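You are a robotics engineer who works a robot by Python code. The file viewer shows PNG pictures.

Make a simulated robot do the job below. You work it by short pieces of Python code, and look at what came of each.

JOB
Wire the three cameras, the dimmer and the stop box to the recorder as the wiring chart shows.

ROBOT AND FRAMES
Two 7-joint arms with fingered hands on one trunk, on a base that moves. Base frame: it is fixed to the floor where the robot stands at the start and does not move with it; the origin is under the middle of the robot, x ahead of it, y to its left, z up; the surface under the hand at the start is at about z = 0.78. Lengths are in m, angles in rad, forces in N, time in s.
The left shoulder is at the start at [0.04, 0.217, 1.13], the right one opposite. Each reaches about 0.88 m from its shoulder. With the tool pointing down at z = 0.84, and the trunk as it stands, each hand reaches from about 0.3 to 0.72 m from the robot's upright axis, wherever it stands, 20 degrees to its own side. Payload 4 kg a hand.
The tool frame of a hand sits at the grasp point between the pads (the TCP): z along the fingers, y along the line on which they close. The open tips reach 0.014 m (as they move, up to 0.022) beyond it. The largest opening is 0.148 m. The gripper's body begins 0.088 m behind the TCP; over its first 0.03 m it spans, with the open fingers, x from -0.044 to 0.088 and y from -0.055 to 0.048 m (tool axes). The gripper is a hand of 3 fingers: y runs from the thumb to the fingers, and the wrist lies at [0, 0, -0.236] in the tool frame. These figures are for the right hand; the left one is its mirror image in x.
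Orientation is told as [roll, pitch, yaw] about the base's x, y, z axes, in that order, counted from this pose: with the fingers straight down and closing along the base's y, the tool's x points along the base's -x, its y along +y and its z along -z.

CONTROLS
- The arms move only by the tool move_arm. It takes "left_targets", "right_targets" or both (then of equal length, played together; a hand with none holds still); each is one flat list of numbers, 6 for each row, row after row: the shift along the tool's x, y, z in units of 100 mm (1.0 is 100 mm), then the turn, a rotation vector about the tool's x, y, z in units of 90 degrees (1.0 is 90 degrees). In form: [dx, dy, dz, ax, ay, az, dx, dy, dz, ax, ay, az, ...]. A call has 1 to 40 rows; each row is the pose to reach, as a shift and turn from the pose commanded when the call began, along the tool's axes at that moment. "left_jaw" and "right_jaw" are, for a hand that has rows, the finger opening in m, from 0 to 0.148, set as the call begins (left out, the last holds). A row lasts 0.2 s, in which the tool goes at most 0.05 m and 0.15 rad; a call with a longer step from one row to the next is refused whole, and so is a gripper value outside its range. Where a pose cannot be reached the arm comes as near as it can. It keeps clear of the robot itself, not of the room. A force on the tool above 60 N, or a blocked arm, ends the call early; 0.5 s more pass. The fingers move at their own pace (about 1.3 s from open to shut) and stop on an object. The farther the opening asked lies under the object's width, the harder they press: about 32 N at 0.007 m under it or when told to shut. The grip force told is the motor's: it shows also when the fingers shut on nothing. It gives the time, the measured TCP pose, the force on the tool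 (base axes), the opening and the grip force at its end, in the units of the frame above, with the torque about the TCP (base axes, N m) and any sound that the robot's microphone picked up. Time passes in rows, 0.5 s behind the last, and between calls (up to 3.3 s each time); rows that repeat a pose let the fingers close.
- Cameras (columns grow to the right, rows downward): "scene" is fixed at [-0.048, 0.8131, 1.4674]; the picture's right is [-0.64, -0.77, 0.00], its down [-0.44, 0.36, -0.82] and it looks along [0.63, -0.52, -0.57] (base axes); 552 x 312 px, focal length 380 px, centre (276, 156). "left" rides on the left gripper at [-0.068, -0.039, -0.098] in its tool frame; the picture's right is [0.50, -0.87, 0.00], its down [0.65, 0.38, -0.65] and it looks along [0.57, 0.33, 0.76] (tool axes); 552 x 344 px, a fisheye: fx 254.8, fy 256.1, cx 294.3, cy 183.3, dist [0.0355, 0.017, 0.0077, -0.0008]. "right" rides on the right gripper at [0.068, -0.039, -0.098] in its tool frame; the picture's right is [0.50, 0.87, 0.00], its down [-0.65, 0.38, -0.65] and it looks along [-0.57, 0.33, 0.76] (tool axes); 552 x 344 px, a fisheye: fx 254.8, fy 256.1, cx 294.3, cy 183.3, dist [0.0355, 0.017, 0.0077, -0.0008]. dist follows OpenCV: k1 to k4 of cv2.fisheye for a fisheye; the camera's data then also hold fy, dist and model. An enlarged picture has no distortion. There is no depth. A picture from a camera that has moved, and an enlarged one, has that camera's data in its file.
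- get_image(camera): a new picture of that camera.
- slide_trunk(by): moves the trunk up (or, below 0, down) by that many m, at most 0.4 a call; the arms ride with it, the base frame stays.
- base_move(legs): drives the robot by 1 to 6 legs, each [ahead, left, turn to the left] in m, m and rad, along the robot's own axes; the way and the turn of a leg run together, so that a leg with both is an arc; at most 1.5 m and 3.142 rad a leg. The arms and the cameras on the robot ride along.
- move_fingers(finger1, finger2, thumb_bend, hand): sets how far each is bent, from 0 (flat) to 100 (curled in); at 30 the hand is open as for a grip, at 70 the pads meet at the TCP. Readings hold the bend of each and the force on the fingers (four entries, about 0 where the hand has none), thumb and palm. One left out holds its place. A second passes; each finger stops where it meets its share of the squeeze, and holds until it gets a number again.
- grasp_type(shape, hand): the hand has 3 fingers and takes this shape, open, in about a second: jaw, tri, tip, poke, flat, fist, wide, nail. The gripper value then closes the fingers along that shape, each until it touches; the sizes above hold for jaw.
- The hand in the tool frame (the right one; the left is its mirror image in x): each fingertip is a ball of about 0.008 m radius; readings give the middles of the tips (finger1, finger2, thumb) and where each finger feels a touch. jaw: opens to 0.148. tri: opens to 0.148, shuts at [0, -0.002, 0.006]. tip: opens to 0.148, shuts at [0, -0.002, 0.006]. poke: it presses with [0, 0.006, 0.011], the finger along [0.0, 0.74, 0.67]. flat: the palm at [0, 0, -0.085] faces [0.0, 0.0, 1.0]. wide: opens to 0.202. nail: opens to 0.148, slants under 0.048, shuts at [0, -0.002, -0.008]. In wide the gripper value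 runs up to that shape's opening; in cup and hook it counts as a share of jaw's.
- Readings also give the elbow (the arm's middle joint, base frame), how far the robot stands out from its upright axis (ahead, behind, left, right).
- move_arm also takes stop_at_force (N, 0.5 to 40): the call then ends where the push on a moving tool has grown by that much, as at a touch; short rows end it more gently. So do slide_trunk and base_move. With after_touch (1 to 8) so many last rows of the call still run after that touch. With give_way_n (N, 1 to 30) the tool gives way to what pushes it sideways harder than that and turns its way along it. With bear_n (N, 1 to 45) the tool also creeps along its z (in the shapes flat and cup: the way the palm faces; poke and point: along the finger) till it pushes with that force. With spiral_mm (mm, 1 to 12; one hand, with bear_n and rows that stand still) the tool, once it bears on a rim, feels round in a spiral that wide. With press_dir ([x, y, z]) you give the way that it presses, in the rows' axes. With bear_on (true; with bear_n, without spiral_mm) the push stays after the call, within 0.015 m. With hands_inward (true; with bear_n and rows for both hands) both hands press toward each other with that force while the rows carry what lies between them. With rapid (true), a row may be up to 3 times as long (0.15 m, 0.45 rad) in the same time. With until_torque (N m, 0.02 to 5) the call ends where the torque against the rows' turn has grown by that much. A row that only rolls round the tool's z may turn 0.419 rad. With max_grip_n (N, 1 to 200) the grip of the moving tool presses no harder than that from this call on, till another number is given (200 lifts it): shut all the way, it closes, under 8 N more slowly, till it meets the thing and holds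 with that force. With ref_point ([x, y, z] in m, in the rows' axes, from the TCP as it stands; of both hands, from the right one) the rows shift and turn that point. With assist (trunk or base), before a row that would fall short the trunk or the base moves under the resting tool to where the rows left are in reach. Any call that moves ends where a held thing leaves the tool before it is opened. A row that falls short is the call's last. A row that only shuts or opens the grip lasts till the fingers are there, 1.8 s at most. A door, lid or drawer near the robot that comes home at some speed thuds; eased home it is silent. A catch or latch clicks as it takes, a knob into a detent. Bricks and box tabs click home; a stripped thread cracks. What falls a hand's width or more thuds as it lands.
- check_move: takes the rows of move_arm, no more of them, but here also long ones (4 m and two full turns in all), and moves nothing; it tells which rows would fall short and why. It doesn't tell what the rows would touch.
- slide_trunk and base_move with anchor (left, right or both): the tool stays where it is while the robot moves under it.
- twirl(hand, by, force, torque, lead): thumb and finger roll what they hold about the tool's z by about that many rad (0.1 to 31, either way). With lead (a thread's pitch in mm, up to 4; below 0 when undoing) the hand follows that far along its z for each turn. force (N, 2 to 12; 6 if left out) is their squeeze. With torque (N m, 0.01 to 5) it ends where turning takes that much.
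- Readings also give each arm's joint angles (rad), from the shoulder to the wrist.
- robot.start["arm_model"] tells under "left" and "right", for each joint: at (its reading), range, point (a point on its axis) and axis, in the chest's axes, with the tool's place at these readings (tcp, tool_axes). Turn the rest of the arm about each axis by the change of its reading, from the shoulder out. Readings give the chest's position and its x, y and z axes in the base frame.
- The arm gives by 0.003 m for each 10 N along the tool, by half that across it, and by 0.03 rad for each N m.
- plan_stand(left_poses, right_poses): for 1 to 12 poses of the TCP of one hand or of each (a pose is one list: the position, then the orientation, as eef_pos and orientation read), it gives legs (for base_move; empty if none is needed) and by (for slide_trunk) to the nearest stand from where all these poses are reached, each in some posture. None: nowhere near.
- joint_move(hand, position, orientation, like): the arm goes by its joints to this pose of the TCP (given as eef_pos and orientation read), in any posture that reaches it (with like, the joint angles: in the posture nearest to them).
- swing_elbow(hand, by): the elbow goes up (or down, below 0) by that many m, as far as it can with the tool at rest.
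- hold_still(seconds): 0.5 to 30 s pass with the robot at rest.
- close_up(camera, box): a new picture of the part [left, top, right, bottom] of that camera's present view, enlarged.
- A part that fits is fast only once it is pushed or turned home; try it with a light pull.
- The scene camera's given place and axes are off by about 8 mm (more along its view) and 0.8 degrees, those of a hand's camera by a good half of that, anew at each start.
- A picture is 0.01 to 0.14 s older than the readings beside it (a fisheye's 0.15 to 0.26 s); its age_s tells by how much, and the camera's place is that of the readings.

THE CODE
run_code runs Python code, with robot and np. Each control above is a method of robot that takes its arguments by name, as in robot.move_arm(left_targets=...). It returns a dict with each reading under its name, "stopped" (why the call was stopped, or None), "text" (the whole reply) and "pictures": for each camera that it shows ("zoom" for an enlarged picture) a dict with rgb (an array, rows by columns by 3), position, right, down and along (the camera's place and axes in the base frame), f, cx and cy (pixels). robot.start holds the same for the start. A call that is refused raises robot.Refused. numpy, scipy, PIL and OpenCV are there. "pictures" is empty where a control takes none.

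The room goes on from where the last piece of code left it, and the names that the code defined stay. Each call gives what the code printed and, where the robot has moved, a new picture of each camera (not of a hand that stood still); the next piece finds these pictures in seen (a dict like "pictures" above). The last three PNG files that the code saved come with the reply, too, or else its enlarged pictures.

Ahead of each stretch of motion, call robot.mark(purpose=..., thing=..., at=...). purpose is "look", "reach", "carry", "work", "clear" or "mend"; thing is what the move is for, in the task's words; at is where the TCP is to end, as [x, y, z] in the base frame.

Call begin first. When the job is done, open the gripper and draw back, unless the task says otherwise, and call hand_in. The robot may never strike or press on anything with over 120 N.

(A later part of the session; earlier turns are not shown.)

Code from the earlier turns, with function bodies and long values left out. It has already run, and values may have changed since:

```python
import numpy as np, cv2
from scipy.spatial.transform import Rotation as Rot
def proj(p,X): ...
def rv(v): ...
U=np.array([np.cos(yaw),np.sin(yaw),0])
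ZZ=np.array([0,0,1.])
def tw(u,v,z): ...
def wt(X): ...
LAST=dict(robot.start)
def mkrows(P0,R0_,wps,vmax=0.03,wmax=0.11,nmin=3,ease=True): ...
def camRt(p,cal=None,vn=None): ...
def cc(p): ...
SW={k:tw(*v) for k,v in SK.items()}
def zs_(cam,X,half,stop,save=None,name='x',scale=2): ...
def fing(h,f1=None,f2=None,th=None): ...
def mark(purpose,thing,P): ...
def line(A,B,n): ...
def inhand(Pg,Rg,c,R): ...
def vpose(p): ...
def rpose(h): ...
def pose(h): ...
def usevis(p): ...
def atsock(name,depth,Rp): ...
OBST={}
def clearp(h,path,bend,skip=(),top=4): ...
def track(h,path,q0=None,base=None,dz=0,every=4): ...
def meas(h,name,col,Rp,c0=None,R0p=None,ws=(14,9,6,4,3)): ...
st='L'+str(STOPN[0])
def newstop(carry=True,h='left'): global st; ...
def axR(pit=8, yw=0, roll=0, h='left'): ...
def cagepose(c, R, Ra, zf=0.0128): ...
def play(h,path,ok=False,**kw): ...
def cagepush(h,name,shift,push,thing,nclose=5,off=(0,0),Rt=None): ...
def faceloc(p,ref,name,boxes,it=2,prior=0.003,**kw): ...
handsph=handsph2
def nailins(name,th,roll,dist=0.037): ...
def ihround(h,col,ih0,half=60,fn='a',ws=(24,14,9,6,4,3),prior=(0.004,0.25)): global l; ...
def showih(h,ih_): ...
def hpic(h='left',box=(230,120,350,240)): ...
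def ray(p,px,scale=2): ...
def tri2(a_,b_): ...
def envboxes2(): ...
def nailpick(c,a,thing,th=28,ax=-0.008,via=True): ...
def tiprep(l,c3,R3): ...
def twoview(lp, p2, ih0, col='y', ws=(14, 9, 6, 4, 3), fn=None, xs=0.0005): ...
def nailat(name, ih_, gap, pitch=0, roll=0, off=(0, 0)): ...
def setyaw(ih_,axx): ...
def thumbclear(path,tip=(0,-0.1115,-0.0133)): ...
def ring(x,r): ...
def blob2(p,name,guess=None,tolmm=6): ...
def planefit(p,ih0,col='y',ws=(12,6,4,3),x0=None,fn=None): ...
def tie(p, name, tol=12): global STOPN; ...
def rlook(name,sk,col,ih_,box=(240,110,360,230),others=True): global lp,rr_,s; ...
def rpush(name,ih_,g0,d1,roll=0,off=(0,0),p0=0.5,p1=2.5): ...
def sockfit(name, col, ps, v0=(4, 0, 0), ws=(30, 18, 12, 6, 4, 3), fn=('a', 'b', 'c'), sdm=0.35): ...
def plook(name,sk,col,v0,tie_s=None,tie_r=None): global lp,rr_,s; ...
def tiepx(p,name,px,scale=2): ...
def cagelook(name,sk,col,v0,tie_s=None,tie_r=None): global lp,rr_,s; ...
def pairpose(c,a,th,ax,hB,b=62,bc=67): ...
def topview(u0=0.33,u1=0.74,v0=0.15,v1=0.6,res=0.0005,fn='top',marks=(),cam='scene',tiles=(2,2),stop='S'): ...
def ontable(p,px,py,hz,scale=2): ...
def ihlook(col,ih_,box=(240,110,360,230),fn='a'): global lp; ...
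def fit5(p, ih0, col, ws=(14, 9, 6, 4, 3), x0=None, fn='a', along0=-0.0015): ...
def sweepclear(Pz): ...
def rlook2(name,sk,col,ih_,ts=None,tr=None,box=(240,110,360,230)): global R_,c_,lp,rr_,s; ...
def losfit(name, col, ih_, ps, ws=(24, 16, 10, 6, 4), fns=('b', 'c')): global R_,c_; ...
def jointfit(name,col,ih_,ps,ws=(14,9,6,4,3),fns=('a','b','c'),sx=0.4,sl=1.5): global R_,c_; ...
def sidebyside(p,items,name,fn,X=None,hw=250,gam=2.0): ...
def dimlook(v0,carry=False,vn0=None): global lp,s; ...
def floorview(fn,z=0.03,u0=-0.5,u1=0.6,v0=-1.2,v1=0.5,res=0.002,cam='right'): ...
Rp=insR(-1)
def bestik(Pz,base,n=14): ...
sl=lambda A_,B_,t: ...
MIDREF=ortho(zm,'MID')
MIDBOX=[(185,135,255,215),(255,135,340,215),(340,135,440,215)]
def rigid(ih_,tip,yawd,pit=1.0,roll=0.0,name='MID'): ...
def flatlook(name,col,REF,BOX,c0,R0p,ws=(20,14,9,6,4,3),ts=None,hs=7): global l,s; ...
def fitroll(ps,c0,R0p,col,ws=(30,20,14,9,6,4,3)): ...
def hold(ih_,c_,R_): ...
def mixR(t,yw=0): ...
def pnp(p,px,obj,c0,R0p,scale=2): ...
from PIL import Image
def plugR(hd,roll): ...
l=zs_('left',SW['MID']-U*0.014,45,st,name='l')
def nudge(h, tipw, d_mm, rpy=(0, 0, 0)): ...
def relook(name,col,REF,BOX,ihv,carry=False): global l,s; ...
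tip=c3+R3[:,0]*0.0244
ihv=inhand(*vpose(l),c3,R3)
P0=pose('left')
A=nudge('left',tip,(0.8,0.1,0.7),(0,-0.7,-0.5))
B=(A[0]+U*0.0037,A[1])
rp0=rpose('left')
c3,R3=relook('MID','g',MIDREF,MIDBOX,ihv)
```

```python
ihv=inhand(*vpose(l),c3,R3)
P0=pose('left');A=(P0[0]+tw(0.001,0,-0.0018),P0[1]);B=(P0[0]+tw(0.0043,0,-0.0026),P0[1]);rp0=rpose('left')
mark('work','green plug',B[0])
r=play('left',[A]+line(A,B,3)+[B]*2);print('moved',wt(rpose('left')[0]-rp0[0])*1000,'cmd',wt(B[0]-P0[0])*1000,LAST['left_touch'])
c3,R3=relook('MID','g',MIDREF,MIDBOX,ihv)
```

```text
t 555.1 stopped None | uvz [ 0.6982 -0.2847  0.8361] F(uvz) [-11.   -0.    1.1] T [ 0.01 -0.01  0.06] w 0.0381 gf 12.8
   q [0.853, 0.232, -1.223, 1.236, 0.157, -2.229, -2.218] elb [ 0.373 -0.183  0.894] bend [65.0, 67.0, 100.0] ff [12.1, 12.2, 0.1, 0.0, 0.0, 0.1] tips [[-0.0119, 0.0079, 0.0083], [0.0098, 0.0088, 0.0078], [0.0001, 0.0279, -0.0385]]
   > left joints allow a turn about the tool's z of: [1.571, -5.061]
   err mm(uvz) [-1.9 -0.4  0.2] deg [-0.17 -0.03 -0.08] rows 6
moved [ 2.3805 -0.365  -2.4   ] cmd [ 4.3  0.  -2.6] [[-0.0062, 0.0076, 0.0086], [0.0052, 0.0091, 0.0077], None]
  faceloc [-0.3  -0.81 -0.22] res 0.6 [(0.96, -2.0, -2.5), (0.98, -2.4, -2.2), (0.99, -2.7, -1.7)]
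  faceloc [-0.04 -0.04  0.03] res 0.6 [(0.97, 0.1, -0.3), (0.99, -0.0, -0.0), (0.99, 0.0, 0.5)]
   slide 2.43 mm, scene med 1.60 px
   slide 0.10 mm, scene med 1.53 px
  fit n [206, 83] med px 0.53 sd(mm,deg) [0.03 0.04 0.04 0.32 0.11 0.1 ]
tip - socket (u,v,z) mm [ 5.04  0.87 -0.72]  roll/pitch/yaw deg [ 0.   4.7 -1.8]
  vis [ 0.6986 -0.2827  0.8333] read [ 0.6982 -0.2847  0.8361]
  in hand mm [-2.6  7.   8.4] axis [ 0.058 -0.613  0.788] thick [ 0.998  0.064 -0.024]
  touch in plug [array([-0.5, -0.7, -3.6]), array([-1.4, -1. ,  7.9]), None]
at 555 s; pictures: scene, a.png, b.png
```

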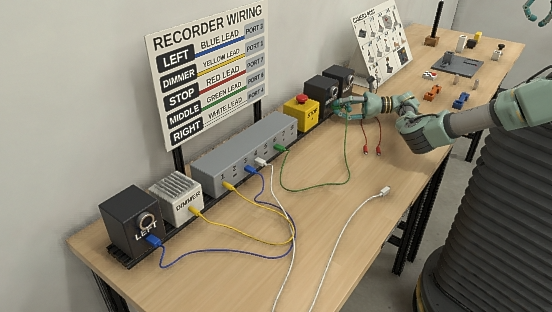

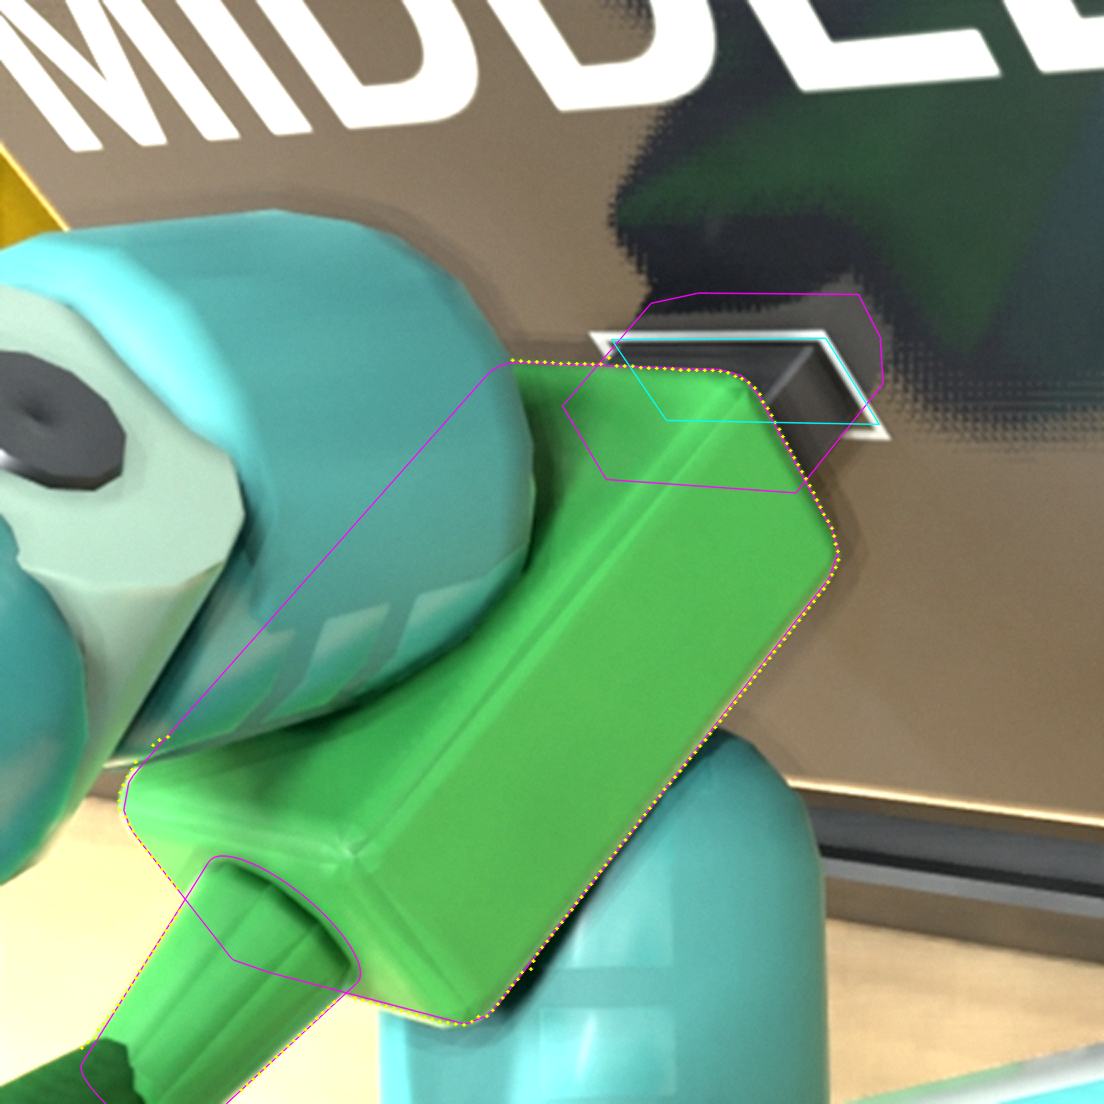

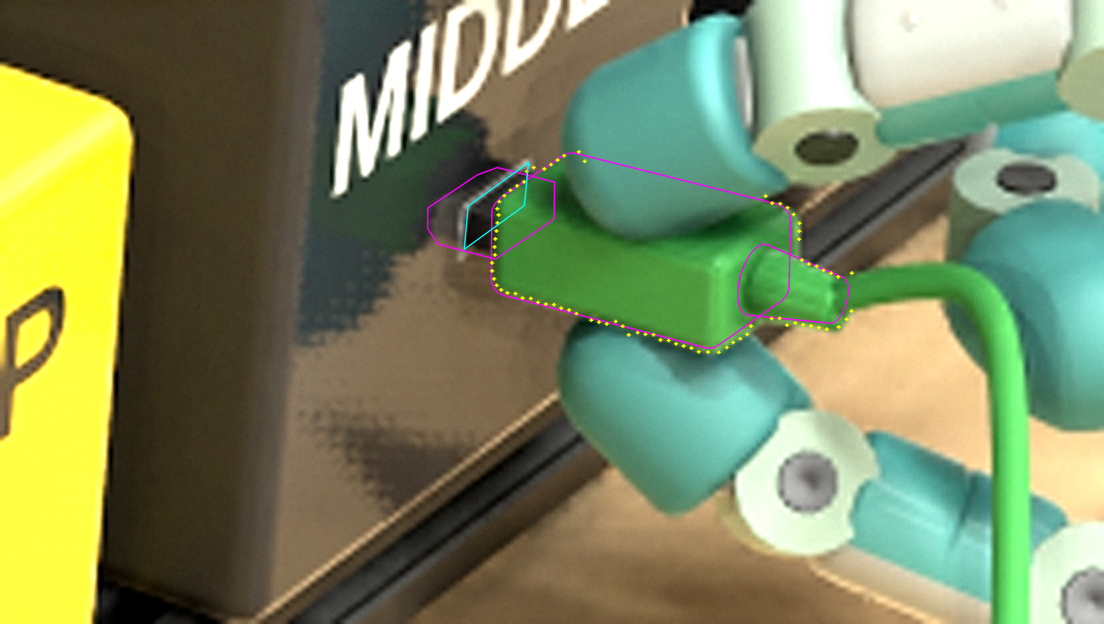

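```python
cP,RP=c3.copy(),R3.copy()
Pv=vpose(l);Pc0=(Pv[0]+U*0.0045,Pv[1])   # where the hand stands once unloaded
Ra=axR(7,1);G=cagepose(cP,RP,Ra,0.0135)
Bk=(G[0]-Ra[:,2]*0.022,Ra)
M1=(Pc0[0]-Pc0[1][:,2]*0.016-U*0.008,Pc0[1]@rv(Rot.from_matrix(Pc0[1].T@Ra).as_rotvec()*0.25))
path=mkrows(*Pc0,[M1,Bk],vmax=0.02,wmax=0.09);print(len(path),wt(Pc0[0]),wt(M1[0]),wt(Bk[0]),wt(G[0]))
OBST_save=dict(OBST);OBST.clear();OBST['g2']=(cP,RP)
clearp('left',path,[62.5,62.5,100]);track('left',path)
for th_ in (100,92,84,76,70,64): clearp('left',[Bk],[63,63,th_],top=1)
```

```text
8 [ 0.7031 -0.2827  0.8333] [ 0.6822 -0.2922  0.834 ] [ 0.6514 -0.2718  0.8406] [ 0.6732 -0.2714  0.838 ]
   plugs mm: [('g2', 1.9, 'f1ball', 1)]
   clearance mm: [('table', np.float64(2.8), 'f2pip', 0), ('MIDlens', np.float64(12.2), 'f1tip', 0), ('MID', np.float64(14.4), 'f1tip', 0)]
    3 [ 0.83  0.45 -1.38  1.61  0.15 -2.09 -2.3 ] elb [ 0.37 -0.1   0.91] m 0.70 dq 0.14
    7 [ 0.92  0.71 -1.57  1.88  0.05 -1.78 -2.36] elb [ 0.37 -0.01  0.95] m 0.63 dq 0.04
   plugs mm: [('g2', 17.7, 'f1ball', 0)]
   clearance mm: [('table', np.float64(13.9), 'f2pip', 0), ('MIDlens', np.float64(39.5), 'f1tip', 0), ('MID', np.float64(51.1), 'f1tip', 0)]
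   plugs mm: [('g2', 17.7, 'f1ball', 0)]
   clearance mm: [('table', np.float64(13.9), 'f2pip', 0), ('MIDlens', np.float64(39.5), 'f1tip', 0), ('MID', np.float64(51.1), 'f1tip', 0)]
   plugs mm: [('g2', 17.7, 'f1ball', 0)]
   clearance mm: [('table', np.float64(13.9), 'f2pip', 0), ('MIDlens', np.float64(39.5), 'f1tip', 0), ('MID', np.float64(51.1), 'f1tip', 0)]
   plugs mm: [('g2', 17.7, 'f1ball', 0)]
   clearance mm: [('table', np.float64(13.9), 'f2pip', 0), ('MIDlens', np.float64(39.5), 'f1tip', 0), ('MID', np.float64(51.1), 'f1tip', 0)]
   plugs mm: [('g2', 10.9, 'thtip', 0)]
   clearance mm: [('table', np.float64(13.9), 'f2pip', 0), ('MIDlens', np.float64(39.5), 'f1tip', 0), ('MID', np.float64(51.1), 'f1tip', 0)]
   plugs mm: [('g2', 16.8, 'thball', 0)]
   clearance mm: [('table', np.float64(13.9), 'f2pip', 0), ('MIDlens', np.float64(39.5), 'f1tip', 0), ('MID', np.float64(51.1), 'f1tip', 0)]
at 555 s; pictures: none, as the robot has not moved
```

```python
mark('clear','green plug',Bk[0])
r=fing('left',63.5,63.5)
newstop(False,'left');lf=zs_('left',SW['MID']+ZZ*0.018,70,st,name='lf');faceloc(lf,MIDREF,'MID',MIDBOX);usevis(lf)
P0=pose('left');print(wt(P0[0]))
M1=(P0[0]-P0[1][:,2]*0.016-U*0.008+ZZ*0.001,P0[1]@rv(Rot.from_matrix(P0[1].T@Ra).as_rotvec()*0.25))
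path=mkrows(*P0,[M1,Bk],vmax=0.02,wmax=0.09)
r=play('left',path+[Bk])
newstop(False,'left');lf=zs_('left',SW['MID']+ZZ*0.018,60,st,name='lf');faceloc(lf,MIDREF,'MID',MIDBOX)
l=zs_('left',SW['MID']-U*0.028,50,st,name='l');s=zs_('scene',SW['MID']-U*0.03,10,'S',name='s')
c3,R3=meas('left','MID','g',Rp,cP,RP,ws=(24,14,9,6,4,3))
```

```text
t 556.1 stopped None | uvz [ 0.7007 -0.2835  0.8356] F(uvz) [ 0.5 -0.2  0.1] T [-0.03 -0.01 -0.01] w 0.0361 gf 0.0
   q [0.857, 0.237, -1.225, 1.234, 0.155, -2.217, -2.215] elb [ 0.373 -0.178  0.898] bend [63.0, 63.0, 100.0] ff [0.1, 0.0, 0.0, 0.0, 0.0, 0.0] tips [[-0.0179, 0.0109, 0.0058], [0.0181, 0.0106, 0.0059], [0.0001, 0.0279, -0.0385]]
  faceloc [-0.65 -1.16 -0.53] res 0.3 [(0.96, -1.2, -4.8), (0.98, -2.2, -5.1), (0.98, -2.8, -5.3)]
  faceloc [-0.08 -0.08  0.07] res 0.3 [(0.96, 0.2, 0.3), (0.99, -0.1, 0.0), (0.99, 0.0, -0.2)]
  visual-read tcp mm [ 0.1 -0.1 -1.4] [ 0.15  0.21 -0.08]
[ 0.7008 -0.2835  0.8342]
t 558.3 stopped None | uvz [ 0.6517 -0.2718  0.8415] F(uvz) [-0.4 -0.3  0.2] T [0.03 0.   0.  ] w 0.0361 gf 0.1
   q [0.937, 0.728, -1.58, 1.915, 0.063, -1.803, -2.356] elb [ 0.372 -0.01   0.949] bend [63.0, 63.0, 100.0] ff [0.1, 0.1, 0.0, 0.0, 0.0, 0.0] tips [[-0.0179, 0.0109, 0.0058], [0.0181, 0.0106, 0.0059], [0.0001, 0.0279, -0.0385]]
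   > left joints allow a turn about the tool's z of: [1.571, -4.712]
   err mm(uvz) [ 0.4 -0.1 -0.5] deg [ 0.18 -0.16  0.09] rows 9
  faceloc [-0.33  0.26 -0.51] res 0.8 [(0.97, 1.8, -3.9), (0.99, 1.5, -3.2), (0.99, 1.4, -2.6)]
  faceloc [-0.04 -0.    0.02] res 0.8 [(0.97, 0.1, -0.6), (0.99, -0.1, 0.0), (1.0, 0.0, 0.6)]
   slide 3.35 mm, scene med 0.92 px
   slide 0.67 mm, scene med 1.42 px
   slide 0.00 mm, scene med 1.03 px
  fit n [171, 104] med px 0.33 sd(mm,deg) [0.04 0.02 0.02 0.17 0.08 0.07]
tip - socket (u,v,z) mm [ 5.18  0.01 -0.25]  roll/pitch/yaw deg [-0.7  2.6 -6.6]
  vis [ 0.6547 -0.2706  0.8384] read [ 0.6517 -0.2718  0.8415]
  in hand mm [-2.1 -1.1 47. ] axis [-0.072 -0.133  0.988] thick [ 0.997 -0.011  0.071]
  touch in plug [array([-38.8,  -3.5,  -6.9]), array([-40.7,  -4.9,   4.4]), None]
at 558 s; pictures: scene, left, a.png, b.png
```

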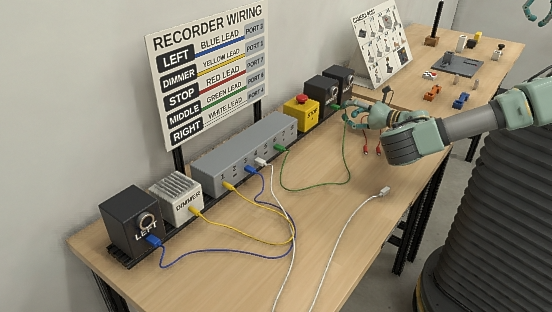

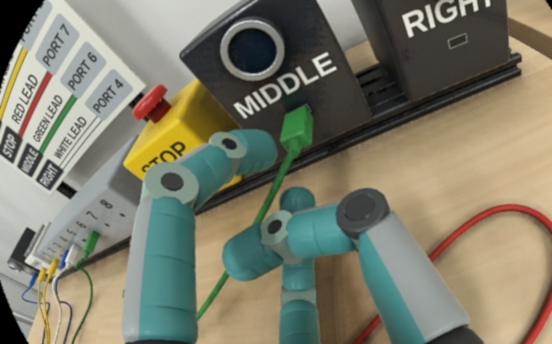

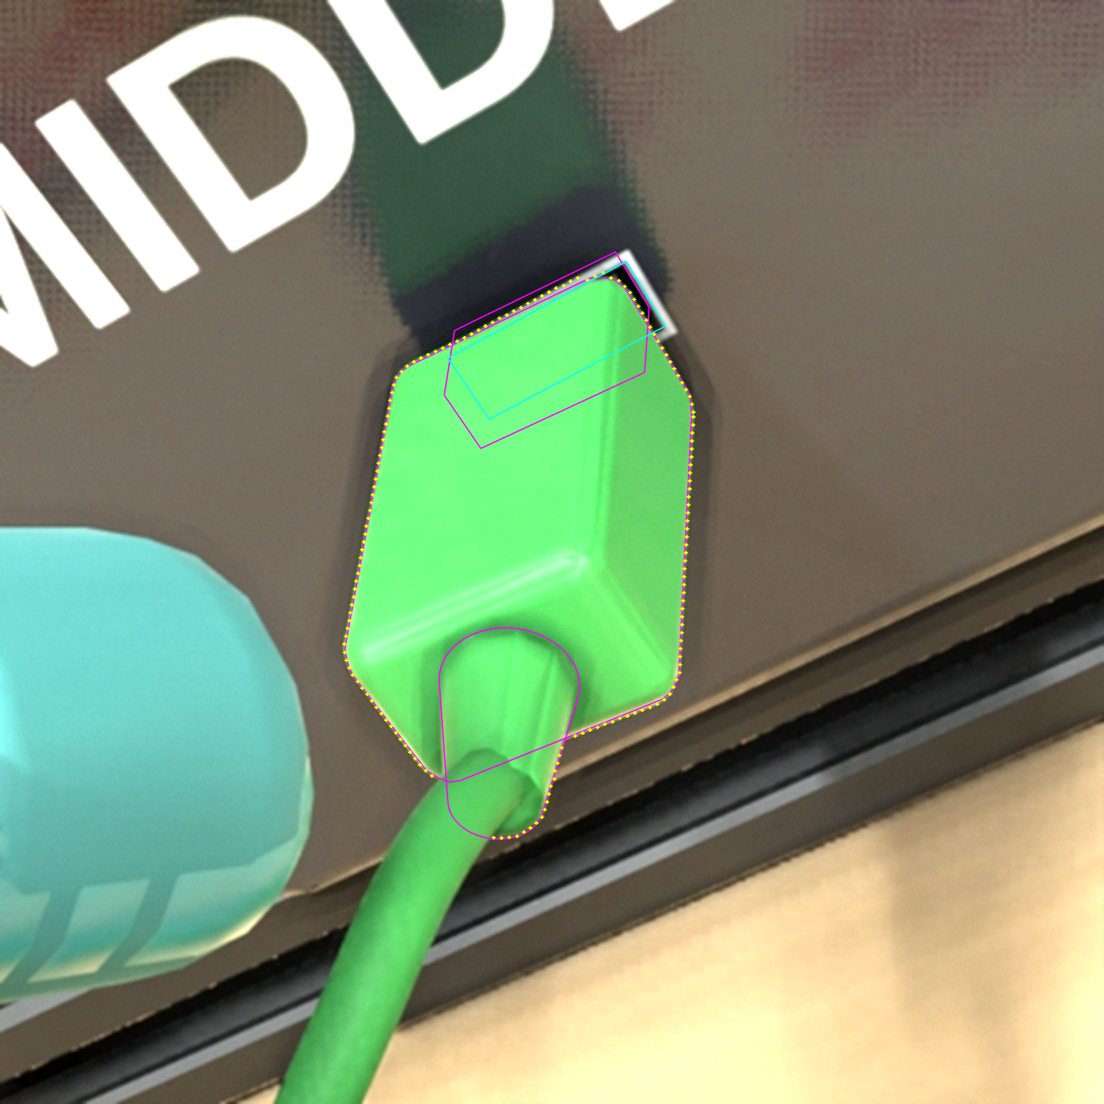

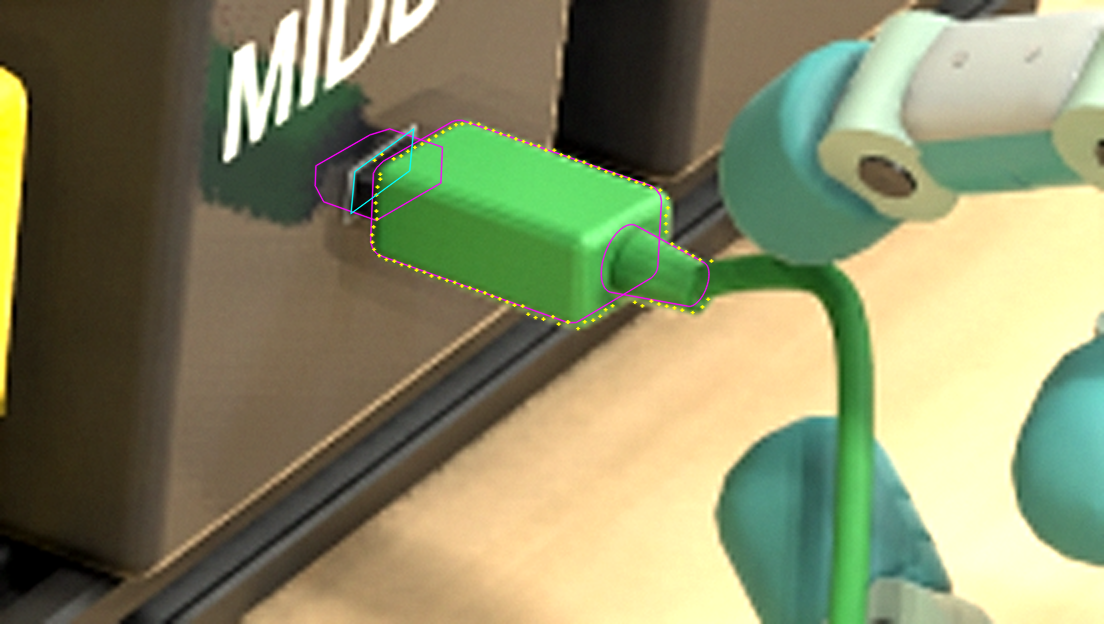

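```python
def ray(p,px,py,scale=2):
    o,C=camRt(p);d=C@np.array([((px+0.5)/scale-0.5-p['cx'])/p['f'],((py+0.5)/scale-0.5-p['cy'])/p['f'],1]);return o,d/np.linalg.norm(d)
lb=robot.close_up(camera='left',box=[170,130,370,330])['pictures']['zoom'];lb['cam']='left';lb['stop']=st
Image.fromarray(cv2.resize(lb['rgb'],None,fx=2,fy=2,interpolation=cv2.INTER_CUBIC)).save('a.png')
# green mask centre line in lb
I=lb['rgb'].astype(float);m=(I[...,1]>I[...,0]*1.5)&(I[...,1]>I[...,2]*1.45)
pts=[]
for y_ in range(90,552,6):
    xs=np.nonzero(m[y_])[0]
    if len(xs)>4: pts.append((xs.mean(),y_))
pts=np.array(pts);co=np.polyfit(pts[:,1],pts[:,0],3)
Pv=vpose(l);CAB=[]
for q_ in [(705,282),(760,270),(810,275),(845,310),(853,360),(855,400),(853,500),(850,620)]:
    o,d=ray(s,*q_);t0=(c3-o)@d;tt=t0+np.linspace(-0.12,0.03,600);X=o+tt[:,None]*d;uv=proj(cc(lb),X)
    e=np.abs(np.polyval(co,uv[:,1])-uv[:,0])+1e3*((uv[:,1]<60)|(uv[:,1]>600));i=e.argmin();CAB.append(X[i]);print(q_,'tool mm',(Pv[1].T@(X[i]-Pv[0])*1000).round(1),'uvz',wt(X[i]),e[i].round(1))
for th_ in (100,92,84,80,76,72,68,64): print(th_,[(s_[0],(s_[1]*1000).round(0)) for s_ in handsph('left',[63,63,th_]) if s_[0] in('thball','thdip')])
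```

```text
(705, 282) tool mm [-2.1  4.7 20. ] uvz [ 0.6746 -0.2655  0.8382] 0.2
(760, 270) tool mm [-4.4  4.  13.6] uvz [ 0.6686 -0.2664  0.8412] 0.1
(810, 275) tool mm [-5.5  5.   6.9] uvz [ 0.6621 -0.2654  0.8431] 0.1
(845, 310) tool mm [-4.2  9.   0.5] uvz [ 0.6555 -0.2615  0.8426] 0.1
(853, 360) tool mm [-1.2 14.4 -3.2] uvz [ 0.6514 -0.2563  0.84  ] 0.4
(855, 400) tool mm [ 1.1 18.9 -5.8] uvz [ 0.6484 -0.2517  0.838 ] 0.4
(853, 500) tool mm [  7.1  30.1 -11.4] uvz [ 0.6419 -0.2407  0.8328] 0.2
(850, 620) tool mm [ 14.   43.9 -18.3] uvz [ 0.6341 -0.227   0.8268] 0.4
100 [('thdip', array([ -0.,   9., -24.])), ('thball', array([ -0.,  29., -38.]))]
92 [('thdip', array([ -0.,   2., -19.])), ('thball', array([ -0.,  23., -25.]))]
84 [('thdip', array([  0.,  -8., -14.])), ('thball', array([ -0.,  13., -13.]))]
80 [('thdip', array([  0., -13., -11.])), ('thball', array([-0.,  7., -7.]))]
76 [('thdip', array([  0., -18.,  -8.])), ('thball', array([-0.,  1., -2.]))]
72 [('thdip', array([  0., -23.,  -6.])), ('thball', array([ 0., -5.,  3.]))]
68 [('thdip', array([  0., -28.,  -6.])), ('thball', array([  0., -12.,   6.]))]
64 [('thdip', array([  0., -33.,  -8.])), ('thball', array([  0., -20.,   6.]))]
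at 558 s; pictures: a.png
```

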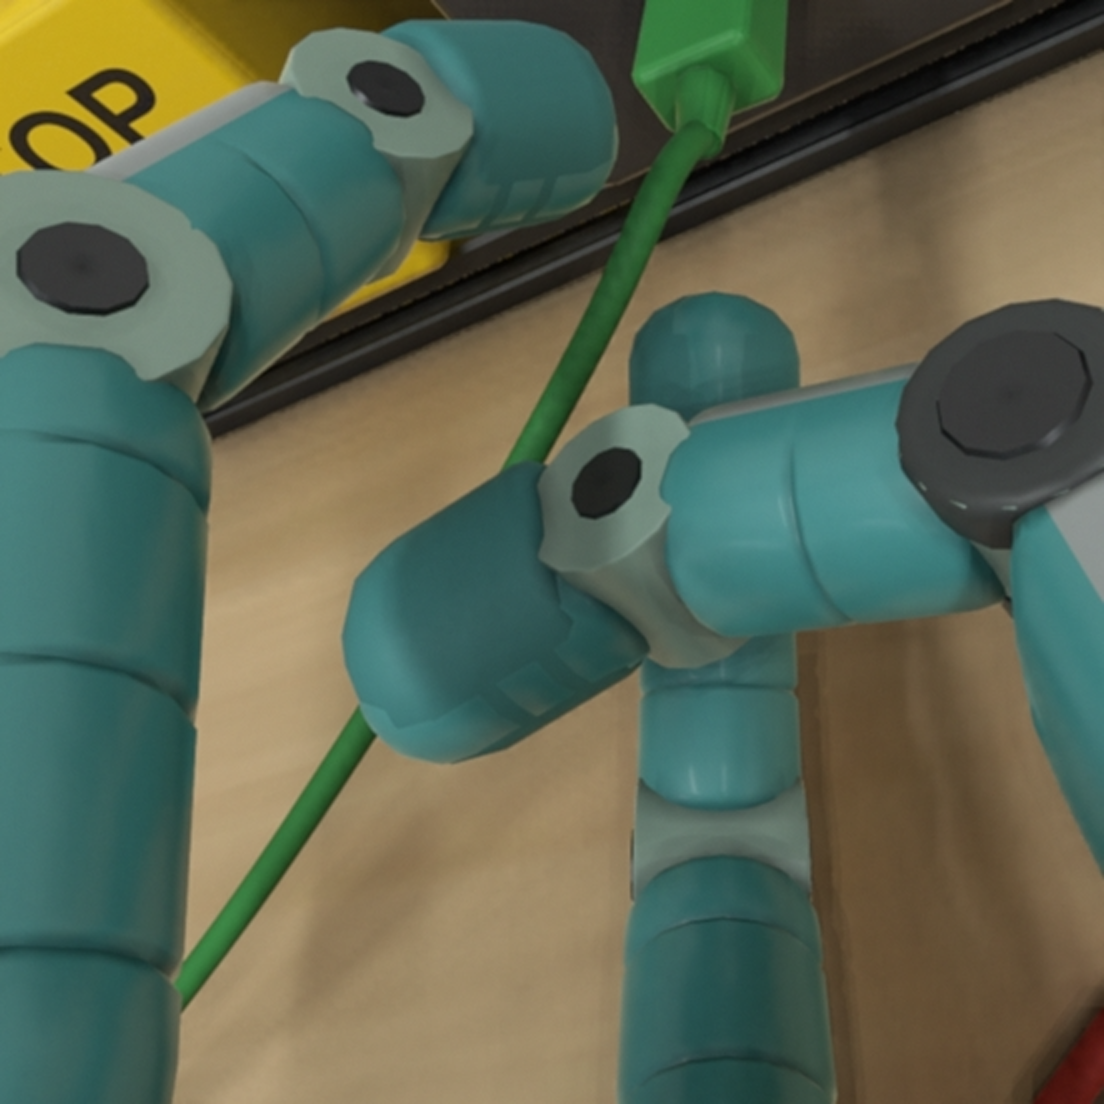

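```python
cP,RP=c3.copy(),R3.copy();usevis(l)
P0=pose('left');Ra=axR(7,0);G=cagepose(cP,RP,Ra,0.0135);print(wt(P0[0]),wt(G[0]))
mark('reach','green plug',G[0])
r=play('left',[P0]*4+line(P0,G,4)+[G]*3,left_jaw=0.026,max_grip_n=200)
newstop(False,'left');lf=zs_('left',SW['MID']+ZZ*0.018,70,st,name='lf');faceloc(lf,MIDREF,'MID',MIDBOX)
l=zs_('left',SW['MID']-U*0.028,55,st,name='l');s=zs_('scene',SW['MID']-U*0.03,10,'S',name='s')
c3,R3=meas('left','MID','g',Rp,cP,RP,ws=(24,14,9,6,4,3))
Pv=vpose(l);print('rear face in tool',(Pv[1].T@(c3-R3[:,0]*0.0147-Pv[0])*1000).round(1),'boot end',(Pv[1].T@(c3-R3[:,0]*0.0246-Pv[0])*1000).round(1))
```

```text
visual-read tcp mm [ 3.   1.2 -3.1] [-0.06  0.12 -0.04]
[ 0.6547 -0.2706  0.8384] [ 0.6736 -0.2682  0.8366]
t 561.1 stopped None | uvz [ 0.6709 -0.2687  0.8397] F(uvz) [0.6 0.6 0.5] T [ 0.02 -0.    0.  ] w 0.0256 gf 0.1
   q [0.979, 0.735, -1.602, 1.857, 0.047, -1.703, -2.365] elb [ 0.376 -0.011  0.963] bend [63.0, 63.0, 63.0] ff [0.1, 0.0, 0.0, 0.0, 0.0, 0.1] tips [[-0.0179, 0.0109, 0.0058], [0.0181, 0.0106, 0.0059], [-0.0004, -0.0213, 0.0062]]
   > left joints allow a turn about the tool's z of: [1.396, -4.712]
   err mm(uvz) [ 0.3  0.7 -0. ] deg [-0.16  0.21 -0.02] rows 11
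  faceloc [-1.72 -0.58 -0.49] res 0.6 [(0.97, -0.2, -6.9), (0.99, -1.5, -6.5), (0.99, -2.6, -6.0)]
  faceloc [-0.22 -0.02  0.12] res 0.6 [(0.97, 0.3, -0.3), (0.99, -0.0, 0.0), (0.99, -0.0, 0.5)]
   slide 3.52 mm, scene med 1.27 px
   slide -0.42 mm, scene med 1.29 px
   slide 0.34 mm, scene med 1.29 px
  fit n [180, 86] med px 0.50 sd(mm,deg) [0.06 0.02 0.03 0.3  0.11 0.09]
tip - socket (u,v,z) mm [ 5.2  -0.19 -0.07]  roll/pitch/yaw deg [-2.   2.  -6.9]
  vis [ 0.6737 -0.268   0.8364] read [ 0.6709 -0.2687  0.8397]
  in hand mm [-1.9 -2.9 27.8] axis [-0.091 -0.122  0.988] thick [ 0.996 -0.033  0.088]
  touch in plug [array([-19.9,  -8. ,  -6.3]), array([-22. ,  -9.6,   4.9]), None]
rear face in tool [-0.6 -1.2 13.3] boot end [0.3 0.  3.5]
at 561 s; pictures: scene, left, a.png, b.png
```

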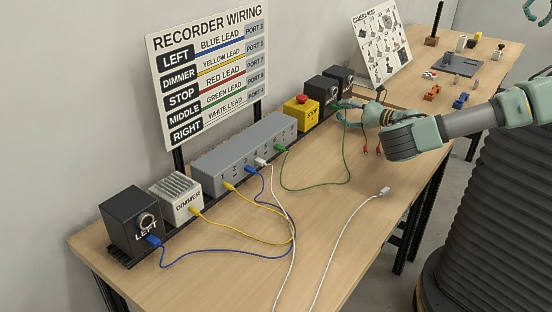

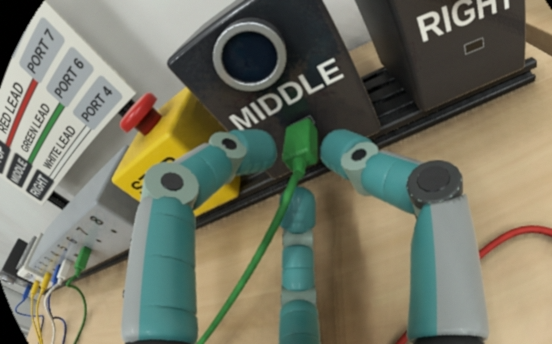

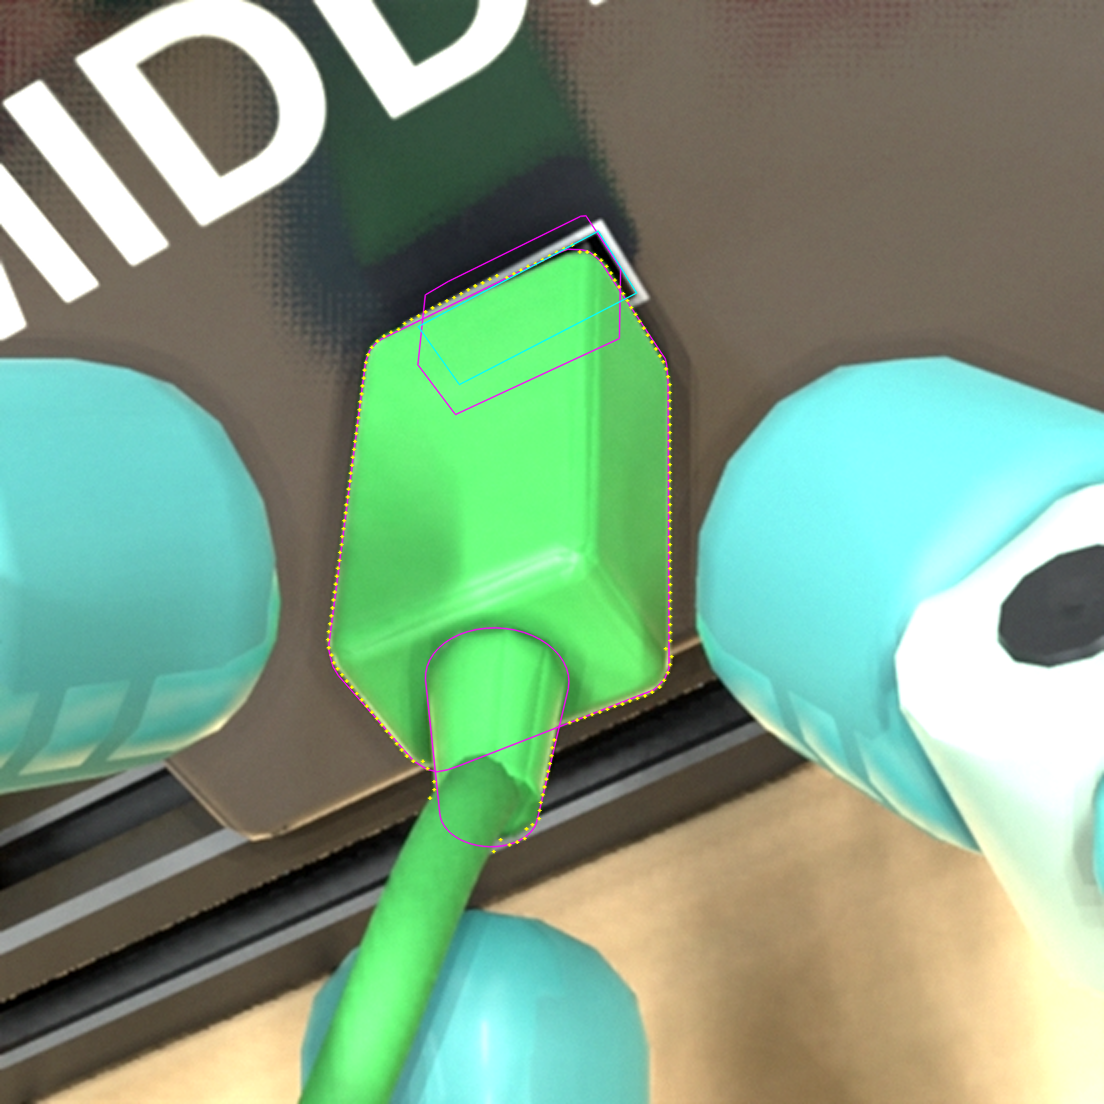

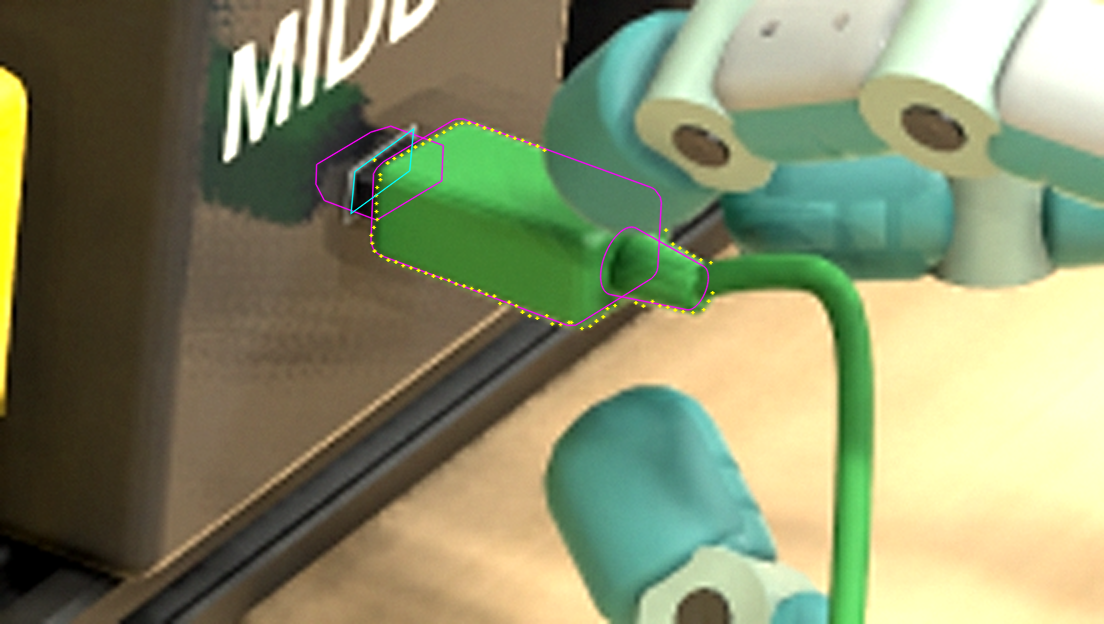

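```python
usevis(l);h='left'
r=cagepush('left','MID',(0,-0.0005,0),0.0155,'green plug')
newstop(False,'left');lf=zs_('left',SW['MID']+ZZ*0.022,70,st,name='lf');faceloc(lf,MIDREF,'MID',MIDBOX)
l=zs_('left',SW['MID']-U*0.02,55,st,name='l');s=zs_('scene',SW['MID']-U*0.02,10,'S',name='s')
c_,R_=atsock('MID',0.009,Rp)
c3,R3=meas('left','MID','g',Rp,c_,R_,ws=(24,14,9,6,4,3))
```

```text
visual-read tcp mm [ 2.8  0.7 -3.3] [0.03 0.04 0.02]
t 564.6 stopped None | uvz [ 0.675  -0.2754  0.838 ] F(uvz) [-22.9   0.7   3.5] T [-0.02 -0.04  0.05] w 0.0 gf 14.1
   q [0.988, 0.712, -1.606, 1.812, 0.044, -1.674, -2.368] elb [ 0.379 -0.019  0.959] bend [71.0, 68.0, 70.0] ff [24.5, 17.5, 0.0, 0.0, 15.8, 0.0] tips [[-0.0045, 0.0033, 0.0049], [0.01, 0.0059, 0.0055], [0.0005, -0.0058, 0.0062]]
   > left joints allow a turn about the tool's z of: [1.396, -4.712]
   > heard: snap
   err mm(uvz) [-11.5  -1.1  -0.1] deg [ 0.06  0.   -0.03] rows 12
[[-0.0025, 0.0024, 0.0119], [0.0052, 0.0038, 0.0071], [0.0007, -0.002, 0.0086]]
  faceloc [-0.83 -0.61 -0.57] res 0.5 [(0.97, -1.5, -5.1), (1.0, -2.2, -4.9), (0.99, -2.7, -4.5)]
  faceloc [-0.11 -0.01  0.05] res 0.5 [(0.97, 0.2, -0.3), (1.0, -0.1, -0.0), (0.99, 0.0, 0.4)]
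   slide 1.84 mm, scene med 1.47 px
   slide 0.21 mm, scene med 1.34 px
   slide 0.08 mm, scene med 1.39 px
  fit n [77, 74] med px 0.38 sd(mm,deg) [0.07 0.03 0.04 0.39 0.18 0.16]
tip - socket (u,v,z) mm [ 9.57 -0.34  0.75]  roll/pitch/yaw deg [ 0.4 -3.  -1.7]
  vis [ 0.6776 -0.2745  0.836 ] read [ 0.675  -0.2754  0.838 ]
  in hand mm [-1.2  1.2 28.2] axis [-0.177 -0.028  0.984] thick [0.984 0.007 0.177]
  touch in plug [array([-15.9,  -0.8,  -4.2]), array([-22. ,  -2. ,   2.5]), array([-19.5,   3.7,  -1.7])]
at 565 s; pictures: scene, left, a.png, b.png
```

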